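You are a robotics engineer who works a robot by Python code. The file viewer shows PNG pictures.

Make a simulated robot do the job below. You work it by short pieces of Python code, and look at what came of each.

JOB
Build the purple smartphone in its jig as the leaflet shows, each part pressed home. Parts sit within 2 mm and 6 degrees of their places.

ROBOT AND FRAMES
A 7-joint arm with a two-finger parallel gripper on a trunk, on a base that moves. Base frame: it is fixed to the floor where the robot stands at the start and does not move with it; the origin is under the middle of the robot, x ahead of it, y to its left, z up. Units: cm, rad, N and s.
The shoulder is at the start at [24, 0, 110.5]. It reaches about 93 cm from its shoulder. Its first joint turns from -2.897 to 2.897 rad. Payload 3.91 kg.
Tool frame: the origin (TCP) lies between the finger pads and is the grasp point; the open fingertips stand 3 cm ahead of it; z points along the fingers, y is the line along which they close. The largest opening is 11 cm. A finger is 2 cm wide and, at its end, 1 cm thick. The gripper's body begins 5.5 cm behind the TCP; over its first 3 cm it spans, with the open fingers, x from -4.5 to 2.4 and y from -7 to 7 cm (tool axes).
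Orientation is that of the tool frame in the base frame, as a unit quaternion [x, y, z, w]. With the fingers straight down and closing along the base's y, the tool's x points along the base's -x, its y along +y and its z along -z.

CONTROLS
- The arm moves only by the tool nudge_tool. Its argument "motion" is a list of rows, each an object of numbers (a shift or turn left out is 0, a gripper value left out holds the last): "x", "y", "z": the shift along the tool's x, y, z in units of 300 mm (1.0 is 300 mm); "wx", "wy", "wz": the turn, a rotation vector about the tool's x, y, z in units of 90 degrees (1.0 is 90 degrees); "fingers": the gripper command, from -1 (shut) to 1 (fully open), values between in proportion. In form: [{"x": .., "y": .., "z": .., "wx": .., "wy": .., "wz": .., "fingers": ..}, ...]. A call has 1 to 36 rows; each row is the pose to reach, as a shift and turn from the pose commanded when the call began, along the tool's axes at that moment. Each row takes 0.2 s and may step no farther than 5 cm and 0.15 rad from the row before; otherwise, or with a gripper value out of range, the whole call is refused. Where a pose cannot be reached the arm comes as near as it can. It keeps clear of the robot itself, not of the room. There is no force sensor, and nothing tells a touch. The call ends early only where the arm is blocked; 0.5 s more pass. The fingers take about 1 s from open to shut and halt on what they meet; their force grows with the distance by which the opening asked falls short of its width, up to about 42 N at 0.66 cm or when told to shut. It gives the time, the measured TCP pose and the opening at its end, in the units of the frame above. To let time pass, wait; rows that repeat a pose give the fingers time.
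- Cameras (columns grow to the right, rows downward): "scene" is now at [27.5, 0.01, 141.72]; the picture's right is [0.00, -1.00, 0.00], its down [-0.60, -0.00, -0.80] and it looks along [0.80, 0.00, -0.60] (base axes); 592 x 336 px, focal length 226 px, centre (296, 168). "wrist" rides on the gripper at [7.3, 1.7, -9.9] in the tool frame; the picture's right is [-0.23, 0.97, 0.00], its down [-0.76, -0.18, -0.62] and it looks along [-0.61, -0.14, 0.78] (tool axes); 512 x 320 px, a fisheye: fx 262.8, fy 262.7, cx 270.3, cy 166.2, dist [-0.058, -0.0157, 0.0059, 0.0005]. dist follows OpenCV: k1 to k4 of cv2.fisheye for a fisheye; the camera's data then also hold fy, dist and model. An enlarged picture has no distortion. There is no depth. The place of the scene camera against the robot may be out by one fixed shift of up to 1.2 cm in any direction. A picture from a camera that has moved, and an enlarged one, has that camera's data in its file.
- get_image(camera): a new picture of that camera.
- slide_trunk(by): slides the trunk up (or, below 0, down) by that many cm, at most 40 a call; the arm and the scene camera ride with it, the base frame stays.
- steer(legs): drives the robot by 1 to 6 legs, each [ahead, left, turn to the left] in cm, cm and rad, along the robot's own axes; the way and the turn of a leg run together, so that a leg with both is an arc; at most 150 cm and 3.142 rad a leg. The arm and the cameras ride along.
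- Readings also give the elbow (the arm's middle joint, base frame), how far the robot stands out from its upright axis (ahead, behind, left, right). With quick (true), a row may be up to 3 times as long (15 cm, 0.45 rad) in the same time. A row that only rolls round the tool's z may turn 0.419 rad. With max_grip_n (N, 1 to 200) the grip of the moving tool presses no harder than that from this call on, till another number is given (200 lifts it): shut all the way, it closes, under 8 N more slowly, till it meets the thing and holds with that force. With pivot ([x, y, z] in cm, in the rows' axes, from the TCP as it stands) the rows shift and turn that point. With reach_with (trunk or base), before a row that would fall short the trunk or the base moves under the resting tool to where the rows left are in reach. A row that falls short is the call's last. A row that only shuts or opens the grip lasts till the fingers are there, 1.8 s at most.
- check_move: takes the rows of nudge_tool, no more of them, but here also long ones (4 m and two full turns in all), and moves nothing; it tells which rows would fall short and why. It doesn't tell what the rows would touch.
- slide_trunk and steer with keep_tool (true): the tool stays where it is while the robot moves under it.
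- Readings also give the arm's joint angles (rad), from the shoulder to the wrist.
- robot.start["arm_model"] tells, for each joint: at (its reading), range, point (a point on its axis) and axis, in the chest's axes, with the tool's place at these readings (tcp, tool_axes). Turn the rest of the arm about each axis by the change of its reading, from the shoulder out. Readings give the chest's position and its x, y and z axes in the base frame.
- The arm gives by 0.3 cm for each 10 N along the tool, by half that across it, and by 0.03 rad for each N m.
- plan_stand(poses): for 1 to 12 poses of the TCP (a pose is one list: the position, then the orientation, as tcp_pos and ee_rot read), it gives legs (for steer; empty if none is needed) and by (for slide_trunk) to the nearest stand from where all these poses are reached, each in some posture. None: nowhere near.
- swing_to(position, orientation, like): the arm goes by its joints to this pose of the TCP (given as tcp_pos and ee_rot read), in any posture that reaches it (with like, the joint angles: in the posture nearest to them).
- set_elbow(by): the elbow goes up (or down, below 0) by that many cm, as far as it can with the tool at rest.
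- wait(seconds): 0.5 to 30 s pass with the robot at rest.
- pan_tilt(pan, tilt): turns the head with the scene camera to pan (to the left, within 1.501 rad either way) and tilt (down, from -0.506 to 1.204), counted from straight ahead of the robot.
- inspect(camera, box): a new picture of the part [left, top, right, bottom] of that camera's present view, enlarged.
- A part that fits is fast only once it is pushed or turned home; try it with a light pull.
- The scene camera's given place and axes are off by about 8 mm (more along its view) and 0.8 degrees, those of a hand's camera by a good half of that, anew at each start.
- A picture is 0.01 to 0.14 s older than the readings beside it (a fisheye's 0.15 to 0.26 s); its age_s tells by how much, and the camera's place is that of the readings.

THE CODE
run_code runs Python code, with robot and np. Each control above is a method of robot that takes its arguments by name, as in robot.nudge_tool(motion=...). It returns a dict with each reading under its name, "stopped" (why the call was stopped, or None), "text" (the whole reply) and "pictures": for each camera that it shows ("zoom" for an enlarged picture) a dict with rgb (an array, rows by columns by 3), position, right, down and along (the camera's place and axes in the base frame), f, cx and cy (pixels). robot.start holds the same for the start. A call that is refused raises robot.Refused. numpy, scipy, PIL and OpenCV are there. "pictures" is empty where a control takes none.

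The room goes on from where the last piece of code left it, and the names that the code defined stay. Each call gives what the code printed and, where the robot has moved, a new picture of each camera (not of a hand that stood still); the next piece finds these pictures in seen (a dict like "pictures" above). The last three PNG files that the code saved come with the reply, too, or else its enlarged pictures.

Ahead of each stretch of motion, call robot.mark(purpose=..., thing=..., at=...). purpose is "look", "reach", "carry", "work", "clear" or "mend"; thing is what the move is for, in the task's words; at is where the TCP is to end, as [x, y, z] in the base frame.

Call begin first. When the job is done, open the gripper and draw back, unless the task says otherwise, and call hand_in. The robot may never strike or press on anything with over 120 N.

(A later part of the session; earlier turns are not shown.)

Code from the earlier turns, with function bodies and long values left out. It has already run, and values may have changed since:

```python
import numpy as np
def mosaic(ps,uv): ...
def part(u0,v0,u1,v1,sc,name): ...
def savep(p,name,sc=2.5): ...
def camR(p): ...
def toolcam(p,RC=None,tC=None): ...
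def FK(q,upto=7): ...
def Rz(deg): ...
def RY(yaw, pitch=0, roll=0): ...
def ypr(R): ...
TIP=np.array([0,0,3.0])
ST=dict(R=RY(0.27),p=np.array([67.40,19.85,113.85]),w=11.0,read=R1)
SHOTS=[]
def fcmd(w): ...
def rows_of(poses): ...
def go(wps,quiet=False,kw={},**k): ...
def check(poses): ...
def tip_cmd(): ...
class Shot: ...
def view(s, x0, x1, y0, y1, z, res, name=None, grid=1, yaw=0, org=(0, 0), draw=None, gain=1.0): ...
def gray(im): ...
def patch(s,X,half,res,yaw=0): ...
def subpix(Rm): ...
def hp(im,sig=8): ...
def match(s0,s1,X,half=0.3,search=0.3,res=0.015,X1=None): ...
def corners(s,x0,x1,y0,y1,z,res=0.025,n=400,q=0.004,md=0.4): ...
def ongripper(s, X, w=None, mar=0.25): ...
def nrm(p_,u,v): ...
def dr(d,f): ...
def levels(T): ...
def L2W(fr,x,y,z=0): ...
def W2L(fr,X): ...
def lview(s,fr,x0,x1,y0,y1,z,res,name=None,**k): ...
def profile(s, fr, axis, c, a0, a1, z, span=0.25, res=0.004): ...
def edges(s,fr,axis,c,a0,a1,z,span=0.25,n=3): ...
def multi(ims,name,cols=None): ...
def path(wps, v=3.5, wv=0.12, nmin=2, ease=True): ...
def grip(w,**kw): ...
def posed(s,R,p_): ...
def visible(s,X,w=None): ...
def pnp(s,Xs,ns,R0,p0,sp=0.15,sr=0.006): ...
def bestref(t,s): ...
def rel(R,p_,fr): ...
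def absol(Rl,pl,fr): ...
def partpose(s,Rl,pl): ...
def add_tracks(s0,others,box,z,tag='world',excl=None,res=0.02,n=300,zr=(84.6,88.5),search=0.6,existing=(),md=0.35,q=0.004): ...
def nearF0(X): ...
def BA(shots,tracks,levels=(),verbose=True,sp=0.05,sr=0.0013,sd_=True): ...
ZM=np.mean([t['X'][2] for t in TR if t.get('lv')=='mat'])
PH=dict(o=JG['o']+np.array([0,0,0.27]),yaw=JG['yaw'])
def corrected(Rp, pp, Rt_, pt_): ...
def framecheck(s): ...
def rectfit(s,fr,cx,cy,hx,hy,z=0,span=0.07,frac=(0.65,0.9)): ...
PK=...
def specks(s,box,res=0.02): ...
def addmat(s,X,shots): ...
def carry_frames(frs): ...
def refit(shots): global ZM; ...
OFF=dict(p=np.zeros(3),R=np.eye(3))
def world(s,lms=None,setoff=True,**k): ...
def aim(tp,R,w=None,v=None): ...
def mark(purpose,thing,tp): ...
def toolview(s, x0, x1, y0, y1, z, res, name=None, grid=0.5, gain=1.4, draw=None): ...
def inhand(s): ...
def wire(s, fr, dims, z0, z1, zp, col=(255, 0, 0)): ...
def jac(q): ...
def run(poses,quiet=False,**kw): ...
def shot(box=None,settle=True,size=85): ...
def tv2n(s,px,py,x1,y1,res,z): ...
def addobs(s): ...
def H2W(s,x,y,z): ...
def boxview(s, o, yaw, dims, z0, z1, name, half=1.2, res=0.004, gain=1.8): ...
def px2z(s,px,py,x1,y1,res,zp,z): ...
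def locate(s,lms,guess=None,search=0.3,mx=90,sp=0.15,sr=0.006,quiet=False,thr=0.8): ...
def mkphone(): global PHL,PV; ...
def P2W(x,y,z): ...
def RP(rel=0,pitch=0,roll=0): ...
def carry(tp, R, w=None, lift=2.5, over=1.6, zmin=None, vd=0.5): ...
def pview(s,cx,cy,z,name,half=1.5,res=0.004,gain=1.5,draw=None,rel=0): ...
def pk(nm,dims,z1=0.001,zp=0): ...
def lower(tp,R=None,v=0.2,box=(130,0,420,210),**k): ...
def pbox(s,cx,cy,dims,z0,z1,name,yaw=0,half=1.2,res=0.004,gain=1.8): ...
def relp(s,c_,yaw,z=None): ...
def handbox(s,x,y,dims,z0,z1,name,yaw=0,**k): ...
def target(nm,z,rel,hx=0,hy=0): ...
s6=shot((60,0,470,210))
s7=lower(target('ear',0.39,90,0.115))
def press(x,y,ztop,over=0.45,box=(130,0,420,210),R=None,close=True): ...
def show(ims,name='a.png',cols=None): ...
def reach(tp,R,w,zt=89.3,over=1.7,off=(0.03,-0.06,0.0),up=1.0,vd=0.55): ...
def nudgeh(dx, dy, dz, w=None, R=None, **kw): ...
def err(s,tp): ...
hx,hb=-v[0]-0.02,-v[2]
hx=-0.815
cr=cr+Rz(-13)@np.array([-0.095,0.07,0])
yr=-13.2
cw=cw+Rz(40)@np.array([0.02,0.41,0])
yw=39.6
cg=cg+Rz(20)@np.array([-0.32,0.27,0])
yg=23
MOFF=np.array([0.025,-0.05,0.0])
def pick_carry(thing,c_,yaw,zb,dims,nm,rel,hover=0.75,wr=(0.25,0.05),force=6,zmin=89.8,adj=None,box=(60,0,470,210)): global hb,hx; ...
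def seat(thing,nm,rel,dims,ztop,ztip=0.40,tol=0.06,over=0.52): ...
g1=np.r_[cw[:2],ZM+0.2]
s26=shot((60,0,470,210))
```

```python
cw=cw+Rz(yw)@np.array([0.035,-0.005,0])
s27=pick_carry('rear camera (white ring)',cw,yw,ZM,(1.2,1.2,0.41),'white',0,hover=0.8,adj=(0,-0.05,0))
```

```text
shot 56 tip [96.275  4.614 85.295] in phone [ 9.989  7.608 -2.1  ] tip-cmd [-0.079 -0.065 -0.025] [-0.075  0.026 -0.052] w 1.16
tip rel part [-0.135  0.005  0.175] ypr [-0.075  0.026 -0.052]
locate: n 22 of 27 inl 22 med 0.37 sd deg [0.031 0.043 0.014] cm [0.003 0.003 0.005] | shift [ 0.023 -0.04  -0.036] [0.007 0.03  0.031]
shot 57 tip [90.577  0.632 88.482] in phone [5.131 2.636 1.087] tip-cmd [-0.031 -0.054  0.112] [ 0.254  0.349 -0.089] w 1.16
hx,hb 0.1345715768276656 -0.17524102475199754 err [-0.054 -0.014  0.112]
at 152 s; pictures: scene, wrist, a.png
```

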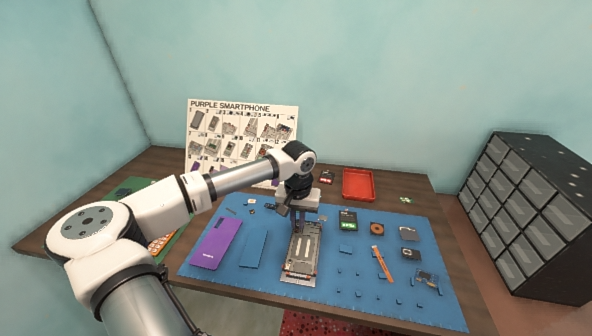

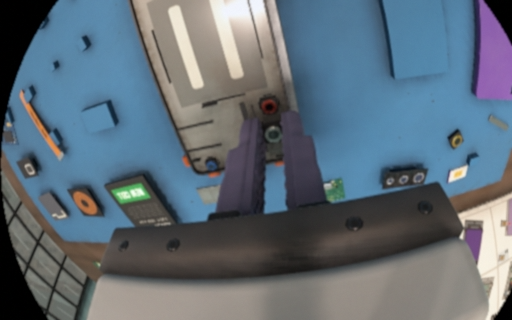

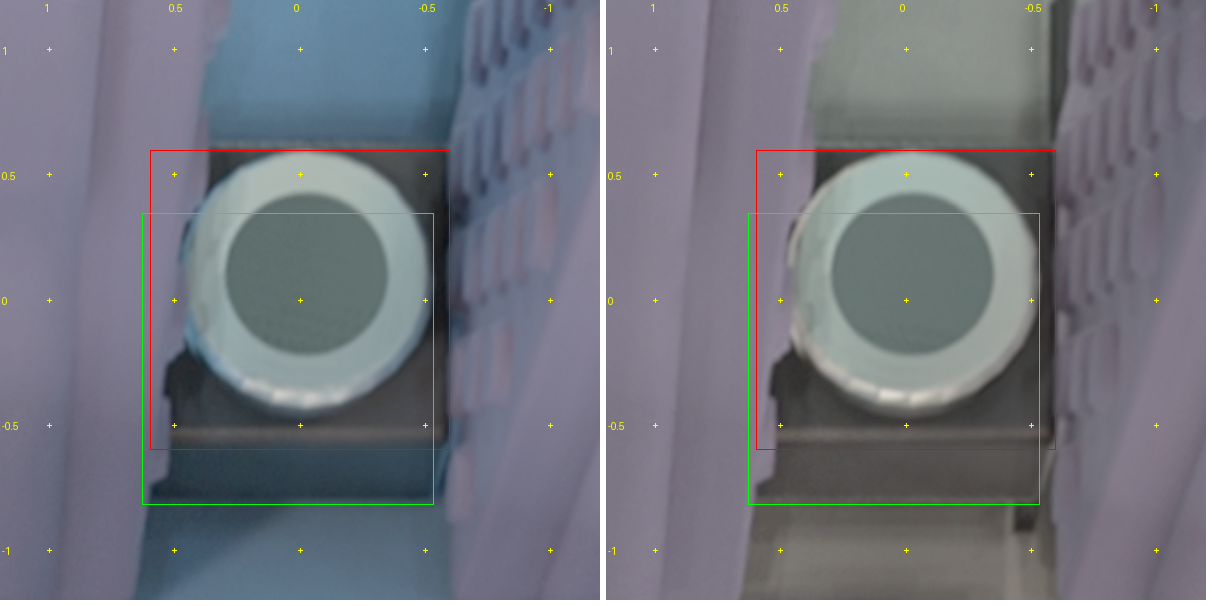

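```python
hx+=0.028
s28=seat('rear camera (white ring)','white',0,(1.2,1.2,0.44),0.57)
```

```text
shot 58 tip [90.664  0.644 87.819] in phone [5.214 2.663 0.424] tip-cmd [ 0.056 -0.049  0.08 ] [ 0.246 -0.182 -0.074] w 1.16
err [0.057 0.013 0.024]
shot 59 tip [90.657  0.664 88.473] in phone [5.204 2.682 1.078] tip-cmd [ 0.049 -0.029 -0.021] [ 0.263 -0.109 -0.128] w 1.64
shot 60 tip [90.761  0.558 88.045] in phone [5.326 2.597 0.65 ] tip-cmd [ 0.021 -0.103  0.5  ] [ 0.199 -0.415  0.032] w 0.01
at 160 s; pictures: scene, wrist, a.png
```

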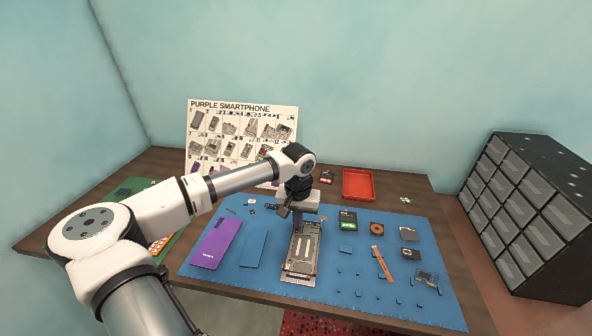

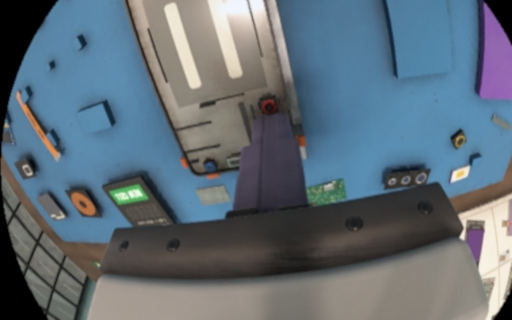

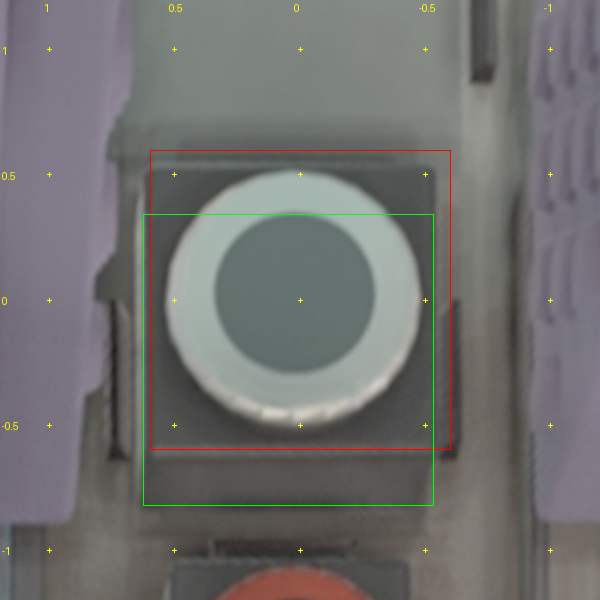

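```python
g1=np.r_[cg[:2],ZM+0.22]
mark('reach','rear camera (gold ring)',g1)
go(reach(g1,RY(yg),2.3,zt=89.4,over=2.0,off=(-0.02,-0.03,0.0),vd=0.65))
s29=shot((60,0,470,210));world(s29);v=relp(s29,cg,yg)
boxview(s29,cg,yg,(1.5,1.5),ZM,ZM+0.48,'a.png');
```

```text
t 162.5 cmd [98.927 15.424 88.34 ] [23.  0. -0.] | read-cmd [ 0.073 -0.014 -0.04 ] [-0.155  0.023  0.112] w 2.31 q [-1.026, 1.618, 1.662, 1.524, 1.518, 1.478, 2.253] stopped None
locate: n 5 of 5 inl 5 med 0.13 sd deg [0.06  0.074 0.041] cm [0.006 0.006 0.02 ] | shift [ 0.01  -0.064 -0.003] [0.05  0.    0.006]
shot 61 tip [98.942 15.353 85.316] in phone [10.612 18.656 -2.079] tip-cmd [ 0.015 -0.071 -0.024] [-0.154 -0.097  0.2  ] w 2.31
tip rel part [ 0.016 -0.052  0.196] ypr [-0.154 -0.097  0.2  ]
at 163 s; pictures: scene, wrist, a.png
```

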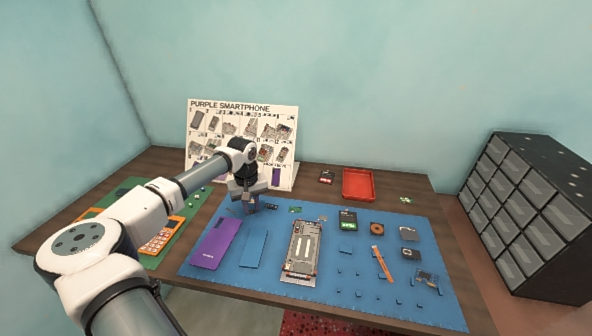

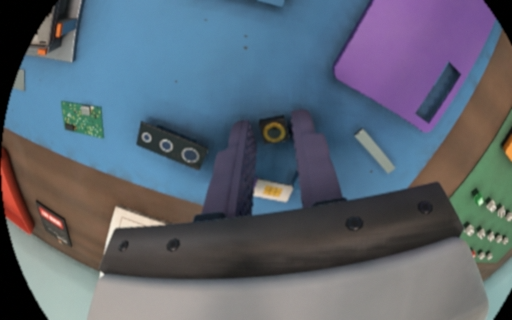

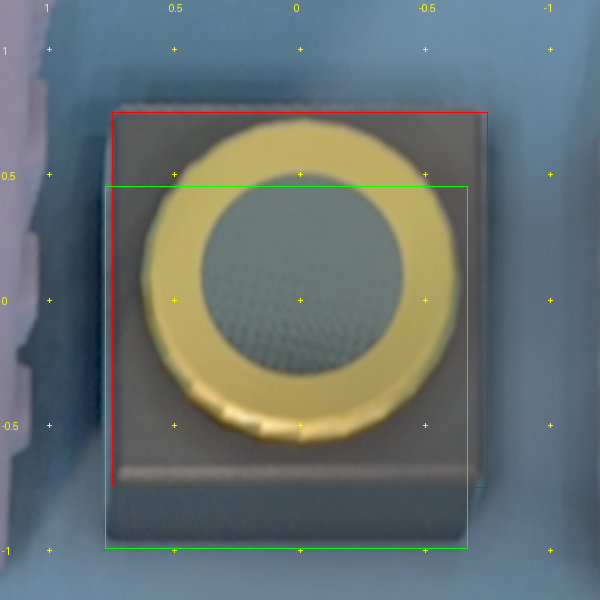

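```python
cg=cg+Rz(yg)@np.array([0.02,0.005,0])
s30=pick_carry('rear camera (gold ring)',cg,yg,ZM,(1.5,1.5,0.52),'gold',0,hover=0.85)
```

```text
shot 62 tip [98.943 15.359 85.326] in phone [10.612 18.663 -2.068] tip-cmd [ 0.016 -0.065 -0.013] [-0.159 -0.105  0.191] w 1.41
tip rel part [-0.001 -0.051  0.207] ypr [-0.159 -0.105  0.191]
locate: n 24 of 34 inl 20 med 0.45 sd deg [0.031 0.043 0.014] cm [0.003 0.003 0.006] | shift [ 0.113 -0.056 -0.003] [-0.126  0.075  0.073]
shot 63 tip [92.339  0.241 88.418] in phone [6.936 2.58  1.023] tip-cmd [-0.041 -0.109 -0.034] [ 0.231 -0.223  0.177] w 1.41
hx,hb 0.0005342355342253161 -0.2067780998290658 err [-0.054 -0.07  -0.034]
at 168 s; pictures: scene, wrist, a.png
```

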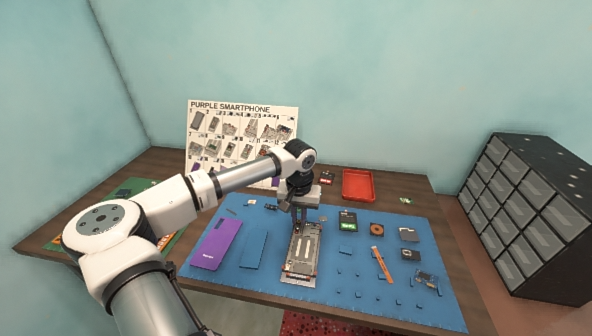

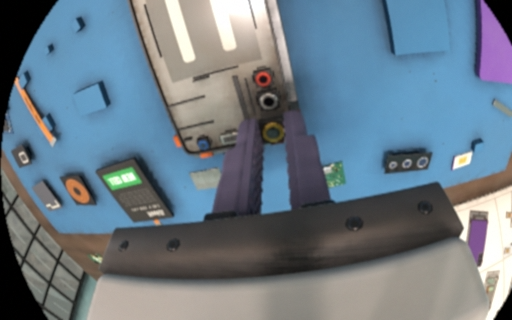

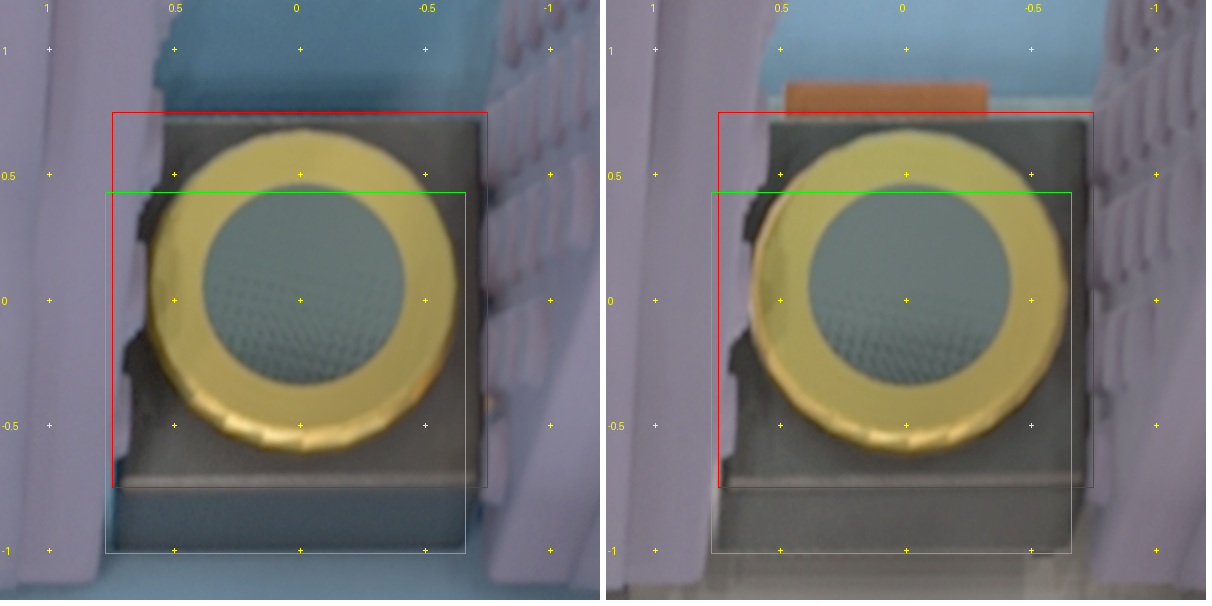

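```python
def prune(cx,cy,hx_,hy_,m=0.15):
    global PHL
    PHL=[t for t in PHL if not(abs(W2L(PH,t['X'])[0]-cx)<hx_+m and abs(W2L(PH,t['X'])[1]-cy)<hy_+m)]
for nm,h in dict(red=(.5,.5),white=(.6,.6),gold=(.75,.75),ear=(.35,.75),front=(.4,.4),motor=(.5,.5),jack=(.73,.45)).items(): prune(*PK[nm],*h)
print(len(PHL))
s31=seat('rear camera (gold ring)','gold',0,(1.5,1.5,0.52),0.66)
```

```text
14
shot 64 tip [92.368  0.275 87.813] in phone [6.958 2.618 0.418] tip-cmd [-0.045 -0.105  0.001] [ 0.227 -0.268  0.135] w 1.41
err [-0.032 -0.032  0.018]
shot 65 tip [92.337  0.267 88.561] in phone [6.928 2.605 1.166] tip-cmd [-0.077 -0.113 -0.064] [ 0.198 -0.196  0.167] w 1.94
shot 66 tip [92.343  0.279 88.107] in phone [6.932 2.618 0.712] tip-cmd [-0.038 -0.071  0.472] [ 0.206 -0.318  0.107] w 0.01
at 176 s; pictures: scene, wrist, a.png
```

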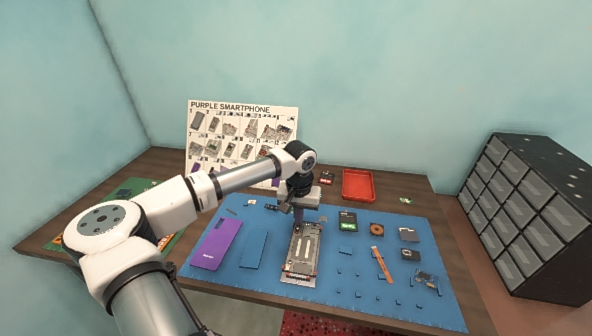

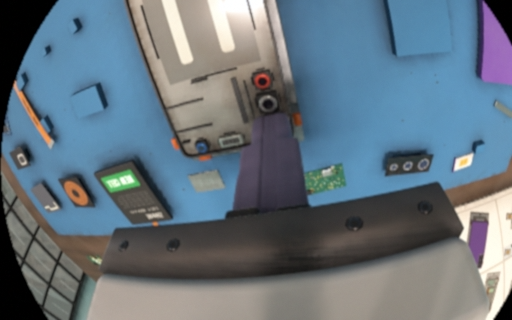

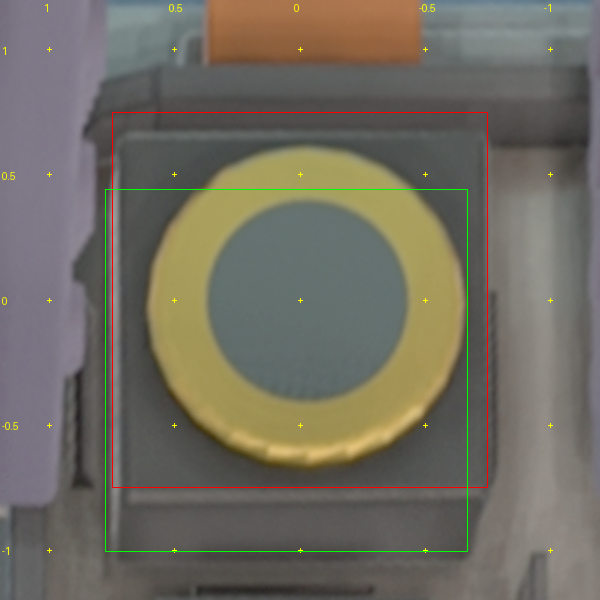

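```python
mark('work','rear camera (gold ring, light pull)',P2W(*PK['gold'],0.42))
of=np.array([-0.03,-0.08,0.0])
go([(P2W(*PK['gold'],0.85)-of,ST['R'],None,0.35)],quiet=True)
grip(2.0,quiet=True)
p1=P2W(*PK['gold'],0.39)-of-ST['R']@TIP
run(path([(P2W(*PK['gold'],0.39)-of,ST['R'],None,0.25)])+[(p1,ST['R'],None),(p1,ST['R'],0)],max_grip_n=8)
sa=shot((130,0,420,210));world(sa,quiet=True,setoff=False)
go([(tip_cmd()+[0,0,0.25],ST['R'],None,0.12)])
sb=shot((130,0,420,210));world(sb,quiet=True,setoff=False)
pbox(sa,*PK['gold'],(1.5,1.5),0,0.52,'t0.png');pbox(sb,*PK['gold'],(1.5,1.5),0,0.52,'t1.png');show(['t0.png','t1.png'])
```

```text
t 179.4 cmd [92.436  0.38  90.785] [-10.721   0.     -0.   ] | read-cmd [0.074 0.02  0.035] [ 0.281 -0.249  0.207] w 1.46 q [-0.935, 1.641, 1.607, 1.874, 1.517, 1.51, 2.396] stopped None
shot 67 tip [92.467  0.293 87.822] in phone [7.052 2.654 0.427] tip-cmd [ 0.032 -0.087  0.037] [ 0.183 -0.203  0.191] w 1.46
t 181.1 cmd [92.436  0.38  91.035] [-10.721   0.     -0.   ] | read-cmd [-0.036 -0.    -0.045] [ 0.281 -0.353  0.083] w 1.46 q [-0.937, 1.642, 1.604, 1.876, 1.513, 1.511, 2.395] stopped None
shot 68 tip [92.408  0.282 88.005] in phone [6.996 2.632 0.61 ] tip-cmd [-0.028 -0.098 -0.03 ] [ 0.197 -0.262  0.127] w 1.46
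at 182 s; pictures: scene, wrist, a.png
```

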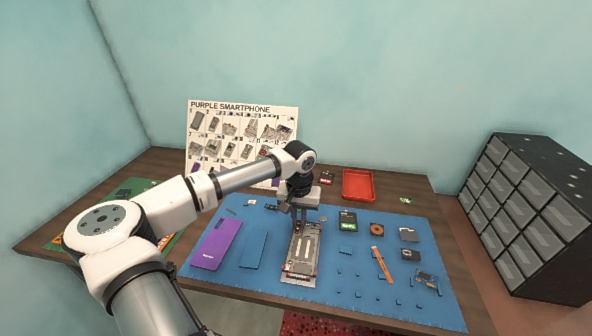

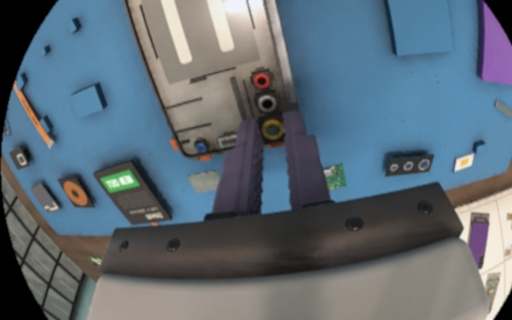

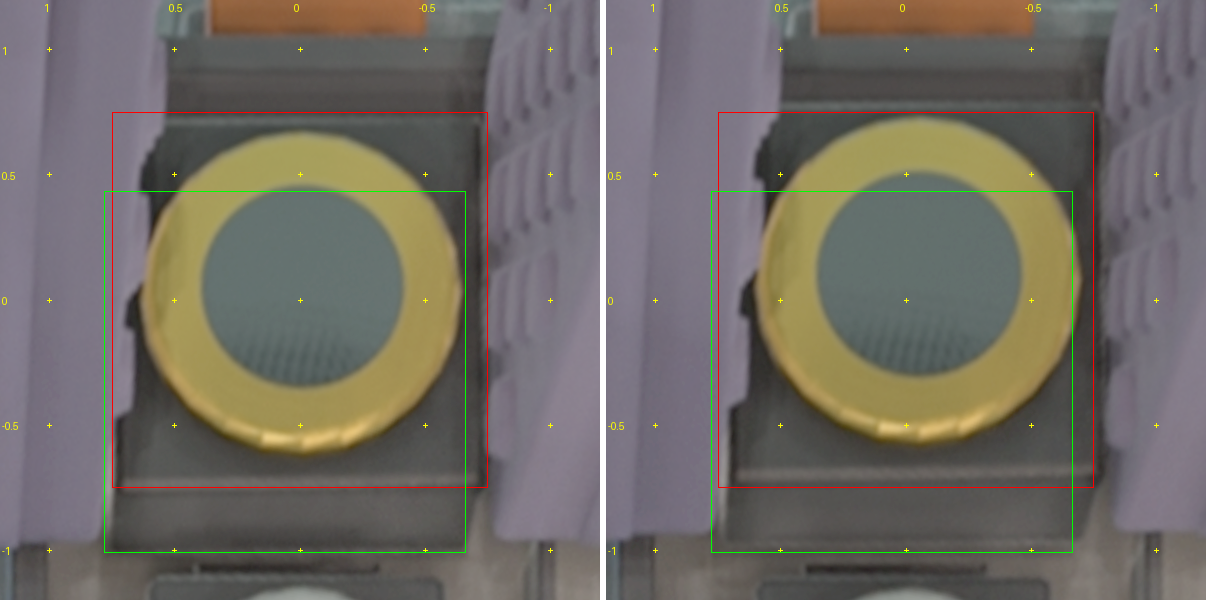

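```python
mark('mend','rear camera (gold ring, lift clear and press again)',P2W(*PK['gold'],0.42))
of=np.array([0.0,-0.09,0.0]);cx_,cy_=7.05,2.654
go([(P2W(cx_,cy_,1.15)-of,ST['R'],None,0.3),(P2W(cx_,cy_,0.39)-of,ST['R'],None,0.2)])
sc1=shot((130,0,420,210));world(sc1,quiet=True,setoff=False)
pbox(sc1,*PK['gold'],(1.5,1.5),0,0.52,'t0.png')
grip(2.0,quiet=True)
go([(P2W(*PK['gold'],1.0)-of,ST['R'],None,0.35)],quiet=True)
sc2=shot((130,0,420,210));world(sc2,quiet=True,setoff=False)
pbox(sc2,*PK['gold'],(1.5,1.5),0,0.52,'t1.png')
OFF['p']=of.copy()
sc3=press(*PK['gold'],0.61,over=0.75)
show(['t0.png','t1.png'])
```

```text
t 183.2 cmd [92.465  0.383 90.785] [-10.721   0.     -0.   ] | read-cmd [0.015 0.077 0.115] [ 0.281 -0.363  0.197] w 1.46 q [-0.937, 1.641, 1.607, 1.874, 1.517, 1.508, 2.398] stopped None
shot 69 tip [92.466  0.295 87.824] in phone [7.05  2.657 0.429] tip-cmd [ 0.001 -0.088  0.039] [ 0.172 -0.303  0.221] w 1.46
shot 70 tip [92.441  0.406 88.416] in phone [7.005 2.76  1.021] tip-cmd [0.036 0.015 0.021] [ 0.19  -0.206 -0.267] w 2.03
shot 71 tip [92.549  0.322 88.106] in phone [7.127 2.699 0.711] tip-cmd [ 0.144 -0.068  0.751] [ 0.172 -0.525 -0.28 ] w 0.04
at 189 s; pictures: scene, wrist, a.png
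```

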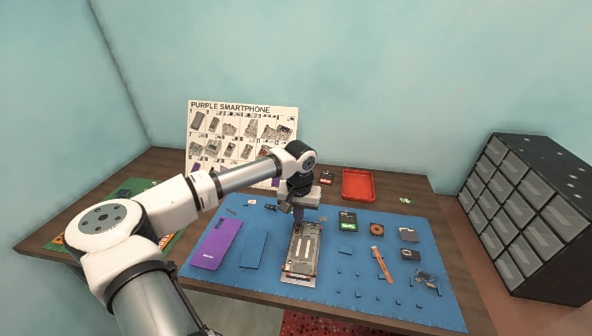

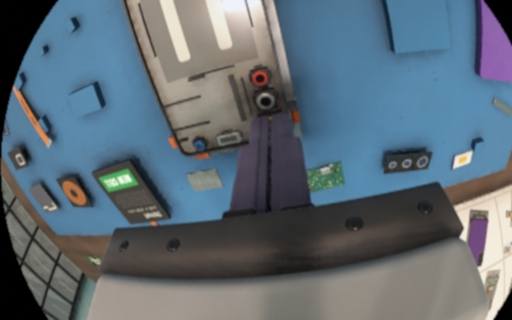

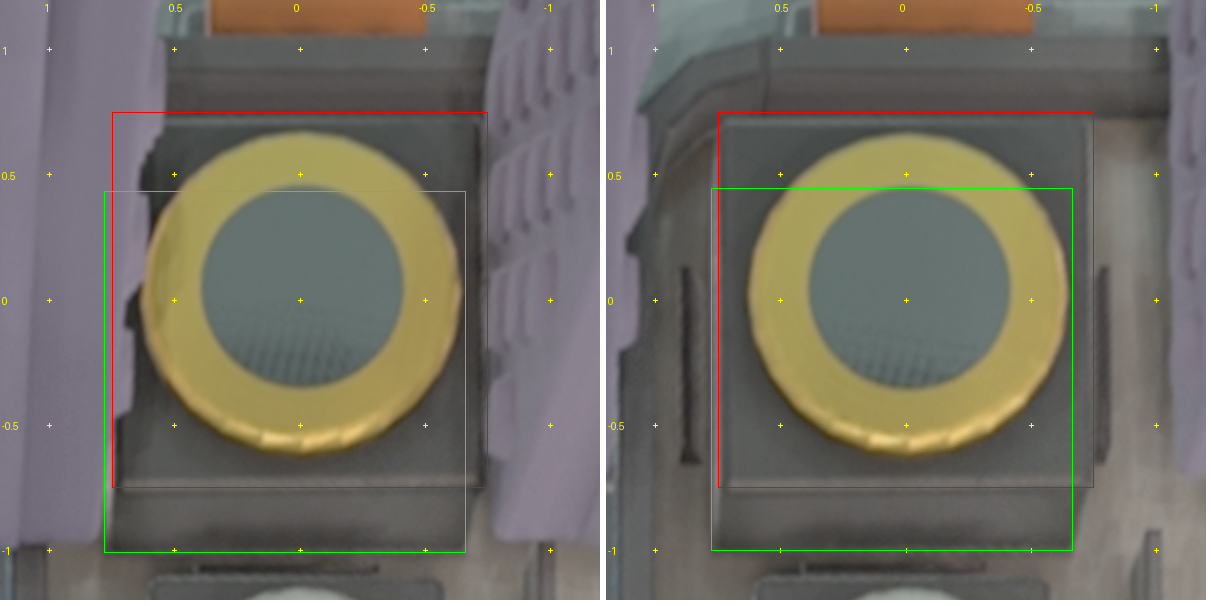

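```python
mark('work','rear camera (gold ring, light pull)',P2W(*PK['gold'],0.42))
of=np.array([0.03,-0.05,0.0])
go([(P2W(*PK['gold'],0.85)-of,ST['R'],None,0.35)],quiet=True)
grip(2.0,quiet=True)
p1=P2W(*PK['gold'],0.41)-of-ST['R']@TIP
run(path([(P2W(*PK['gold'],0.41)-of,ST['R'],None,0.25)])+[(p1,ST['R'],None),(p1,ST['R'],0)],max_grip_n=8,quiet=True)
def tipz(s): return W2L(PH,s.fix[1]+s.fix[0]@TIP)[2]
sa=shot((130,0,420,210));world(sa,quiet=True,setoff=False)
for dz in (0.09,0.04,0.04,0.04):
    nudgeh(0,0,dz,quiet=True);sb=shot((130,0,420,210));world(sb,quiet=True,setoff=False)
    if tipz(sb)-tipz(sa)>0.05: break
pbox(sa,*PK['gold'],(1.5,1.5),0,0.52,'t0.png');pbox(sb,*PK['gold'],(1.5,1.5),0,0.52,'t1.png');show(['t0.png','t1.png'])
```

```text
shot 72 tip [92.336  0.315 87.832] in phone [6.919 2.652 0.437] tip-cmd [-0.039 -0.035  0.027] [ 0.15  -0.254 -0.212] w 1.45
shot 73 tip [92.337  0.315 87.831] in phone [6.919 2.652 0.436] tip-cmd [-0.039 -0.035 -0.064] [ 0.151 -0.255 -0.216] w 1.45
shot 74 tip [92.337  0.315 87.835] in phone [6.919 2.652 0.44 ] tip-cmd [-0.039 -0.035 -0.1  ] [ 0.15  -0.224 -0.22 ] w 1.45
shot 75 tip [92.417  0.313 87.956] in phone [6.999 2.665 0.561] tip-cmd [ 0.041 -0.037 -0.019] [ 0.137 -0.183 -0.212] w 1.45
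at 196 s; pictures: scene, wrist, a.png
```

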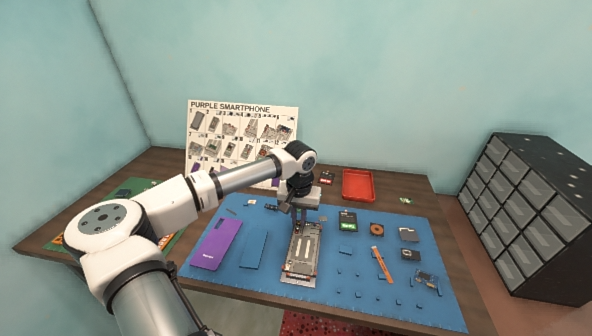

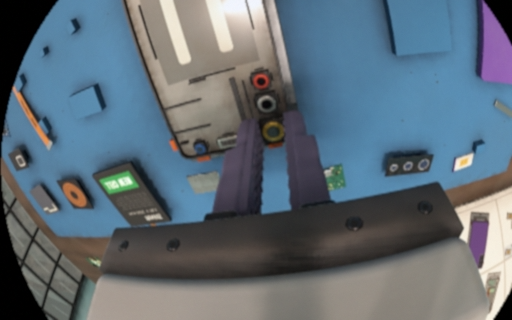

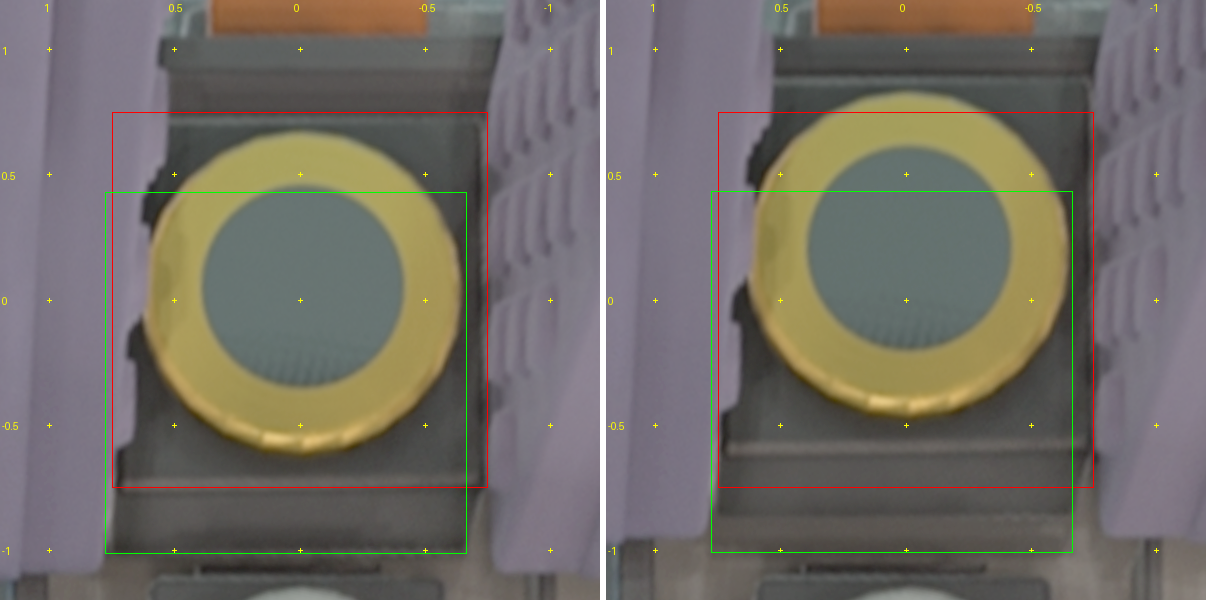

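```python
mark('mend','rear camera (gold ring, lift clear and press again)',P2W(*PK['gold'],0.42))
of=np.array([0.0,-0.045,0.0]);cx_,cy_=6.92,2.652
go([(P2W(cx_,cy_,1.2)-of,ST['R'],None,0.3),(P2W(cx_,cy_,0.56)-of,ST['R'],None,0.2)])
sc1=shot((130,0,420,210));world(sc1,quiet=True);e=err(sc1,P2W(cx_,cy_,0.56));print(e)
assert np.abs(e[:2]).max()<0.07
nudgeh(-e[0]*0.6,-e[1]*0.6,-0.15,2.0,quiet=True)
go([(P2W(*PK['gold'],1.0)-of,ST['R'],None,0.35)],quiet=True)
sc2=shot((130,0,420,210));world(sc2,quiet=True,setoff=False)
pbox(sc2,*PK['gold'],(1.5,1.5),0,0.52,'a.png')
OFF['p']=of.copy()
sc3=press(*PK['gold'],0.61,over=0.55)
```

```text
t 197.8 cmd [92.337  0.36  90.955] [-10.721   0.     -0.   ] | read-cmd [-0.007 -0.06   0.155] [ 0.166 -0.321 -0.26 ] w 1.45 q [-0.934, 1.648, 1.609, 1.876, 1.515, 1.511, 2.393] stopped None
shot 76 tip [92.391  0.307 87.957] in phone [6.974 2.654 0.562] tip-cmd [ 0.054 -0.053  0.002] [ 0.137 -0.208 -0.216] w 1.45
[0.054 0.002 0.002]
shot 77 tip [92.468  0.329 88.361] in phone [7.046 2.691 0.966] tip-cmd [ 0.063 -0.016 -0.034] [ 0.166  0.214 -0.238] w 2.03
shot 78 tip [92.465  0.325 88.105] in phone [7.044 2.686 0.711] tip-cmd [ 0.06  -0.02   0.551] [ 0.156  0.041 -0.192] w 0.02
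at 204 s; pictures: scene, wrist, a.png
```

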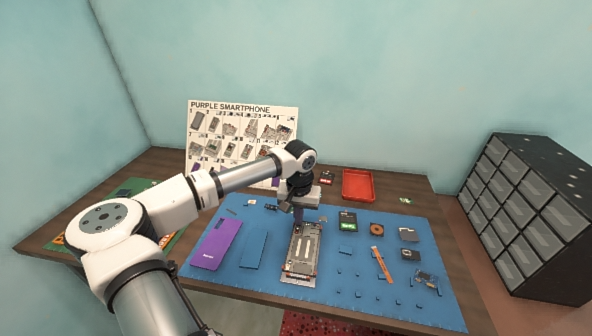

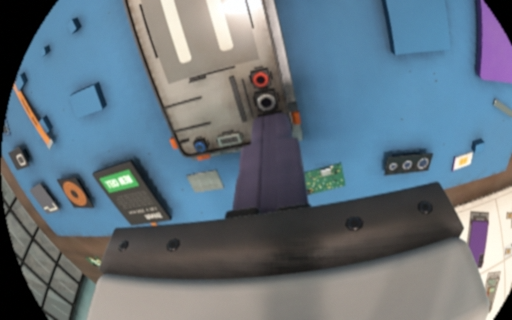

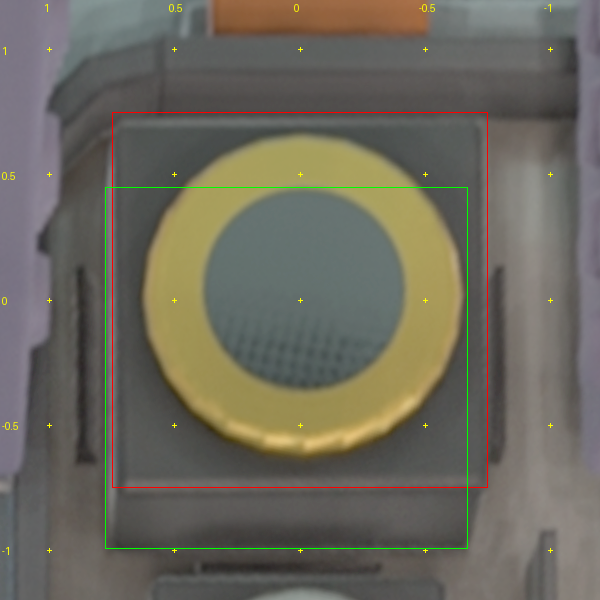

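```python
sA1,sA2,sA3=SHOTS[26],SHOTS[27],SHOTS[28]
# place the first picture by the floor ribs and rim next to the part
lm=[dict(X=P2W(x,y,z),refs=[sA2],half=0.2) for x,y,z in ((7.5,-2.7,0.07),(7.6,-1.05,0.07),(7.6,-3.66,0.3),(7.43,-1.0,0.07),(6.9,-3.45,0.2),(8.4,-2.95,0.0),(7.0,-4.05,0),(7.35,-4.2,0),(6.65,-4.2,0),(6.05,-3.7,0.2),(7.9,-3.4,0.3))]
f=locate(sA1,lm,guess=sA2.fix,search=0.15,sp=0.05,sr=0.001);sA1.fix=f
print(W2L(PH,f[1]+f[0]@TIP),W2L(PH,sA2.fix[1]+sA2.fix[0]@TIP))
X=P2W(7.66,-2.3,0.45)
for s_ in (sA1,sA2,s6,s7):
    m=match(sA3,s_,X,0.16,0.08,0.004);print(s_.id,None if m is None else (W2L(PH,m[0])-W2L(PH,X),m[1]))
for k,s_ in enumerate((sA1,sA2,sA3)): pbox(s_,*PK['front'],(0.8,0.8),0,0.45,'t%d.png'%k,yaw=90,half=0.8,res=0.0027)
for k,s_ in enumerate((s6,sc2,s26)): pbox(s_,*PK['front'],(0.8,0.8),0,0.45,'t%d.png'%(k+3),yaw=90,half=0.8,res=0.0027)
show(['t%d.png'%k for k in range(6)],cols=3)
```

```text
locate: n 6 of 6 inl 6 med 0.23 sd deg [0.057 0.057 0.056] cm [0.007 0.016 0.037] | shift [ 0.004  0.01  -0.004] [-0.001 -0.    -0.   ]
[ 7.416 -2.182  0.437] [ 7.415 -2.193  0.441]
26 None
27 None
32 (array([ 0.009, -0.005,  0.   ]), np.float32(0.6013145))
33 (array([0.013, 0.002, 0.   ]), np.float32(0.61200213))
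at 204 s; pictures: a.png
```

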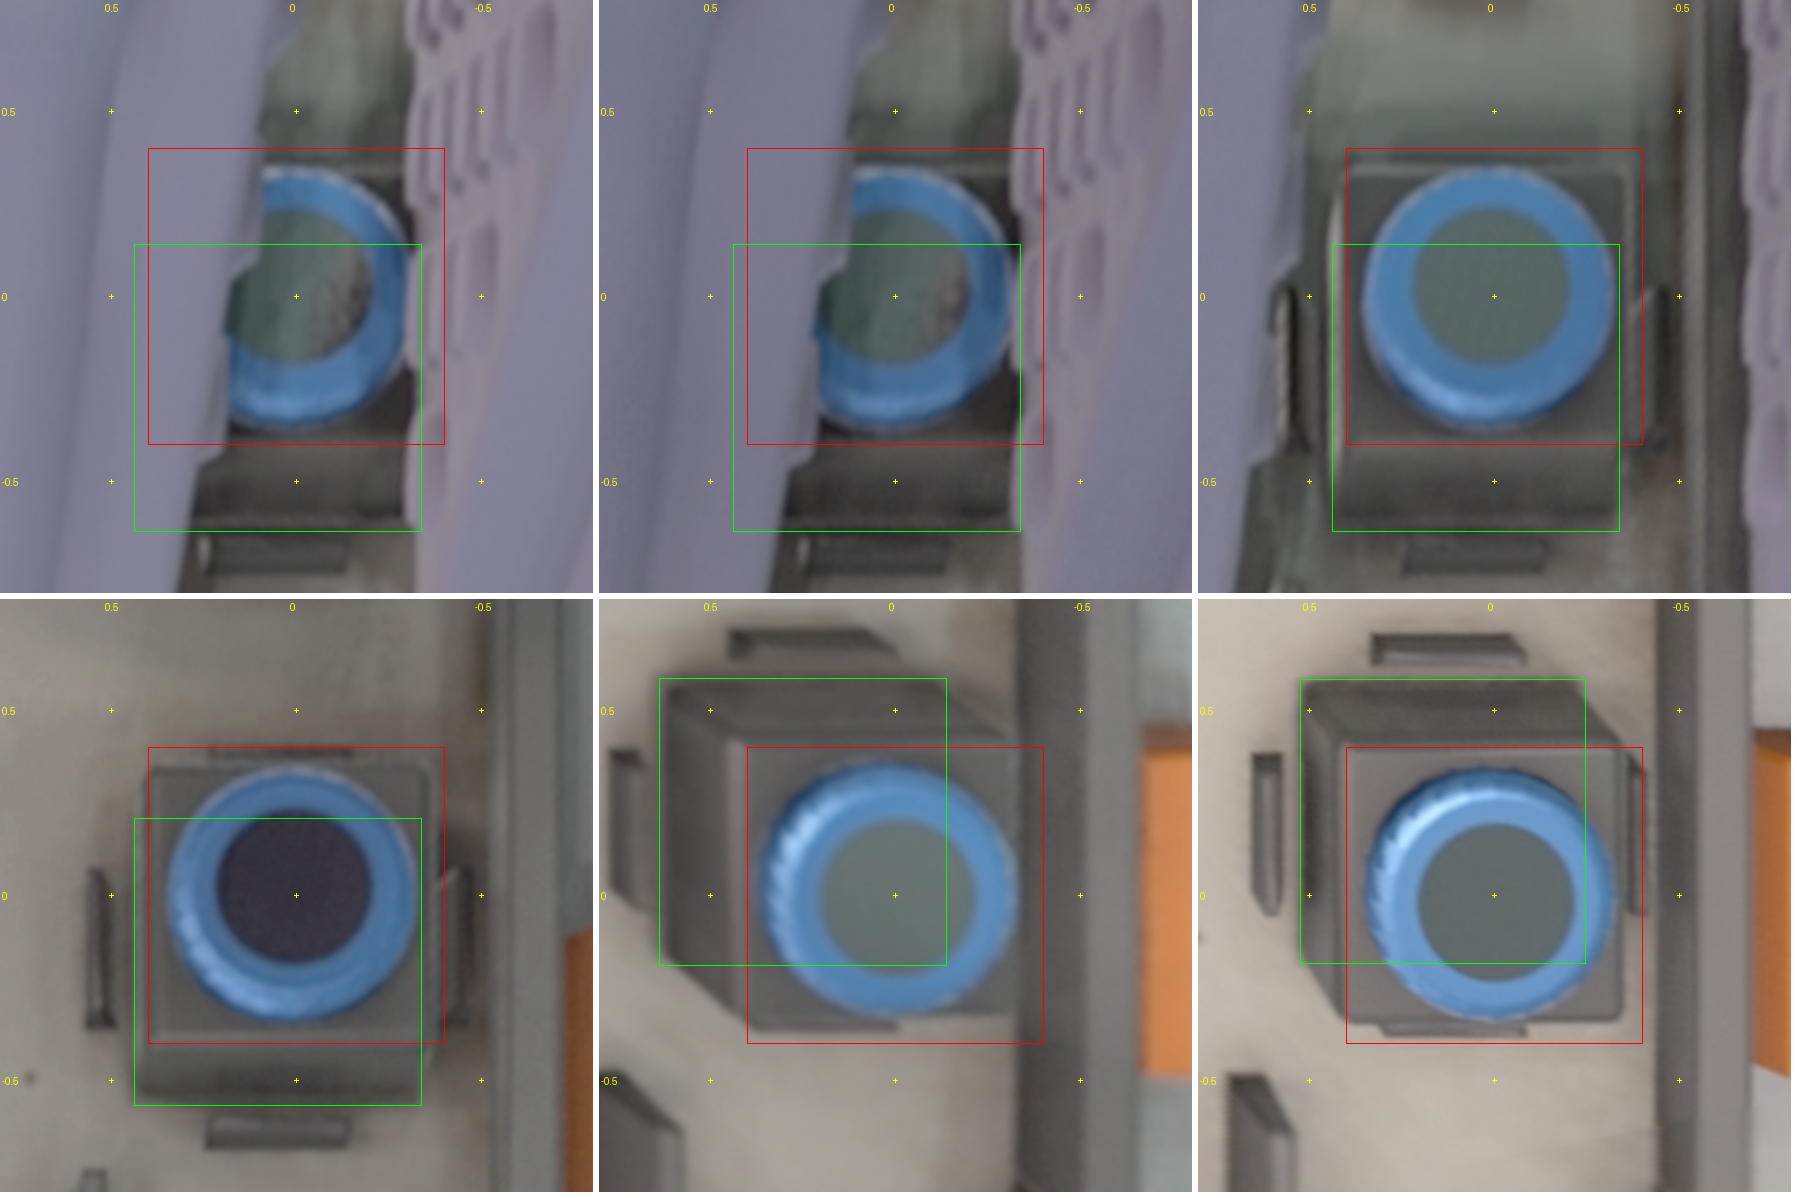

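```python
def sees(X,rad=1.5):
    out=[]
    P=np.array([X+np.array([a_,b_,0])*rad for a_ in(-1,1) for b_ in(-1,1)]+[X])
    for s_ in SHOTS:
        if s_.fix is None or not s_.tiles: continue
        v=visible(s_,P)
        if v.sum()>=4: d=X-s_.cam()[1];out.append((s_.id,int(v.sum()),round(float(np.linalg.norm(d)),1),np.round(d/np.linalg.norm(d),2).tolist()))
    return out
X=np.array([77,-31,85.6]);print(sees(X))
k=0
for i in (1,10,15,17,43,45):
    view(SHOTS[i],71,82,-37,-25,85.6,0.02,'t%d.png'%k,gain=1.3);k+=1
show(['t%d.png'%k for k in range(6)],cols=3)
```

```text
[(0, 5, 67.3, [0.26, -0.78, -0.57]), (1, 5, 50.1, [0.03, -0.87, -0.49]), (15, 5, 20.6, [0.19, -0.63, -0.75]), (19, 4, 16.0, [0.39, -0.42, -0.82])]
at 204 s; pictures: a.png
```

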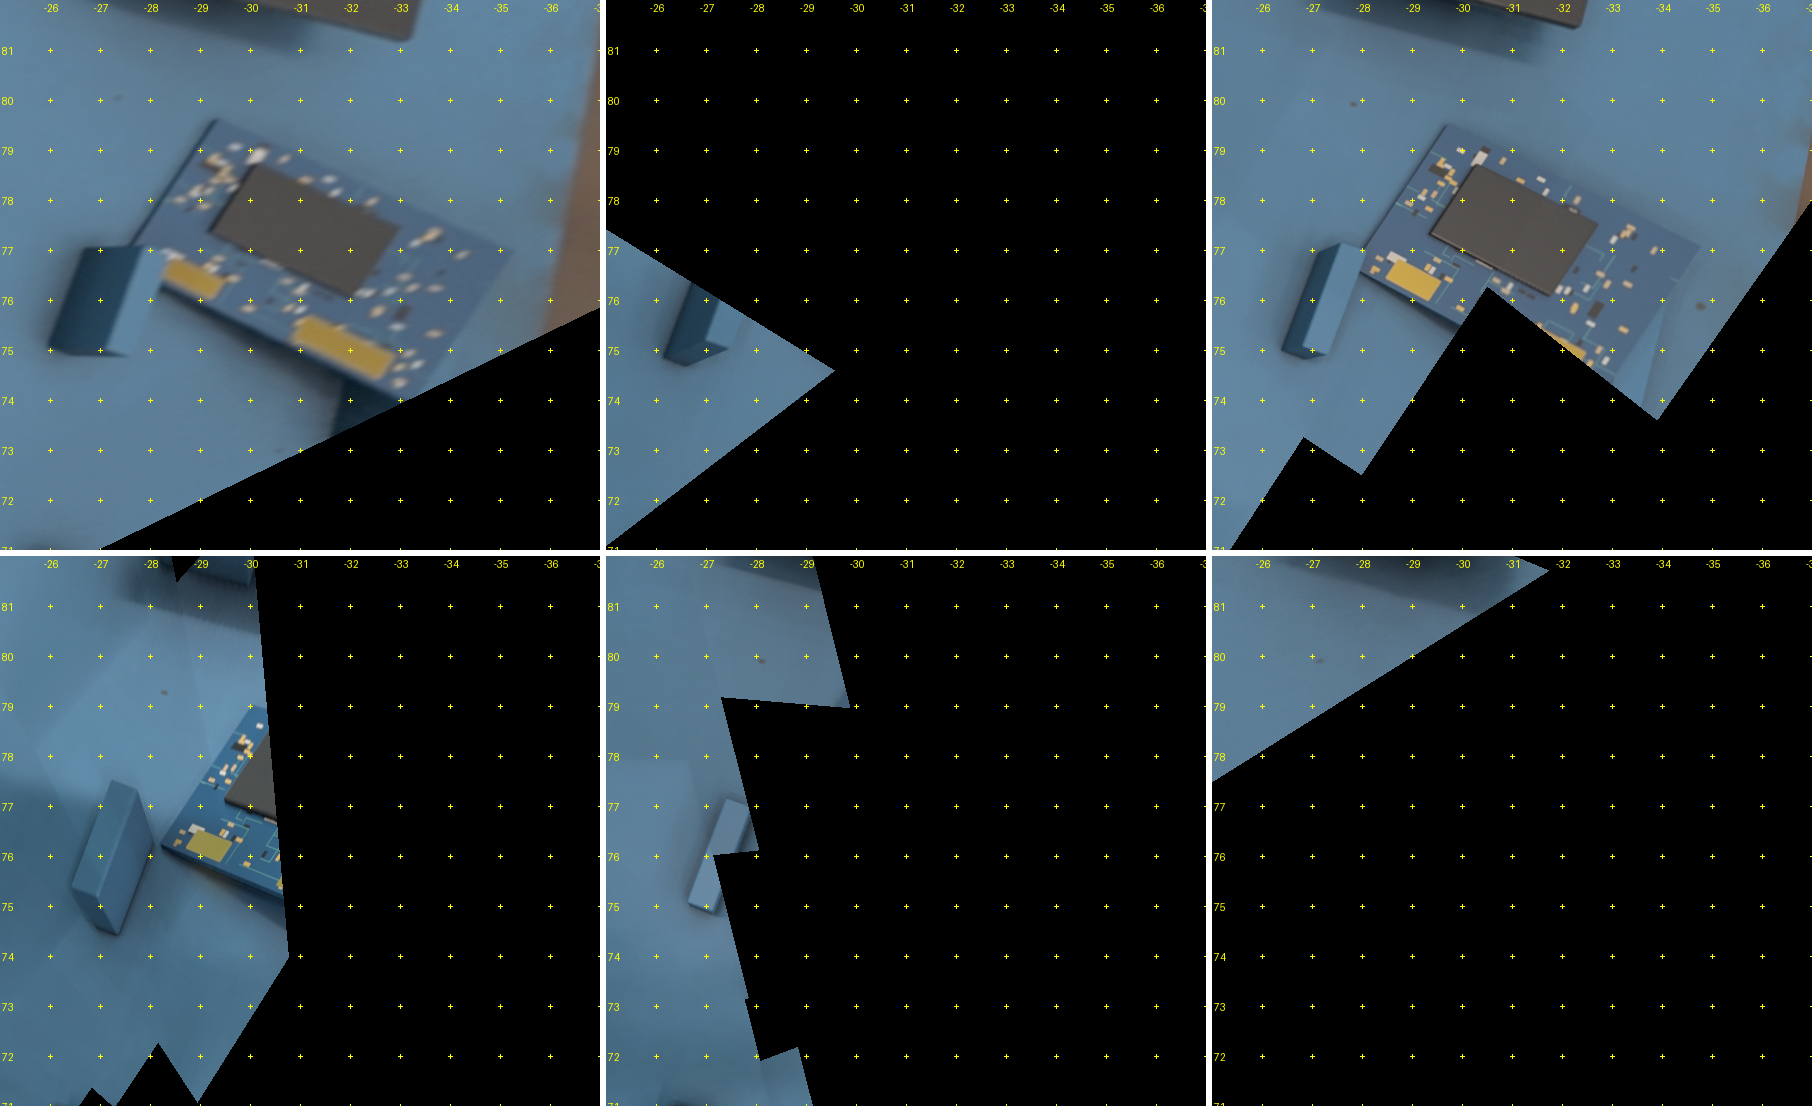

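```python
def cloud(s0,others,box,z,zr,**k):
    T=add_tracks(s0,others,box,z,zr=zr,res=0.015,md=0.2,search=0.7,**k);return np.array([t['X'] for t in T])
def fitplane(P,tol=0.025):
    best=None;rng=np.random.default_rng(0)
    for _ in range(500):
        i=rng.choice(len(P),3,replace=False);n=np.cross(P[i[1]]-P[i[0]],P[i[2]]-P[i[0]])
        if np.linalg.norm(n)<0.3: continue
        n/=np.linalg.norm(n);m=np.abs((P-P[i[0]])@n)<tol
        if best is None or m.sum()>best.sum(): best=m
    c_=P[best].mean(0);n=np.linalg.svd(P[best]-c_)[2][2];n*=np.sign(n[2]);return c_,n,best
P=np.vstack([cloud(SHOTS[15],[SHOTS[8],SHOTS[19],SHOTS[1]],(73.5,79.7,-35,-27.8),85.6,(85,86.6)),cloud(SHOTS[8],[SHOTS[1],SHOTS[15]],(73.5,79.7,-35,-27.8),85.6,(85,86.6))])
c_,n,m=fitplane(P);print(len(P),m.sum(),c_,n,np.degrees(np.arccos(n[2])))
def frame3(n,yaw):
    x=Rz(yaw)[:,0];x=x-n*(x@n);x/=np.linalg.norm(x);return np.stack([x,np.cross(n,x),n],1)
def inframe(s,R,o): return posed(s,R.T@s.tool()[0],R.T@(s.tool()[1]-o))
Rb=frame3(n,-28);ob=c_.copy()
for k,i in enumerate((15,8,19,1)): view(inframe(SHOTS[i],Rb,ob),-3,3,-4,4,0,0.009,'t%d.png'%k,grid=0.5,gain=1.4)
show(['t%d.png'%k for k in range(4)],cols=2)
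```

```text
64 50 [ 77.119 -30.599  85.586] [0.104 0.154 0.983] 10.72656731704925
at 204 s; pictures: a.png
```

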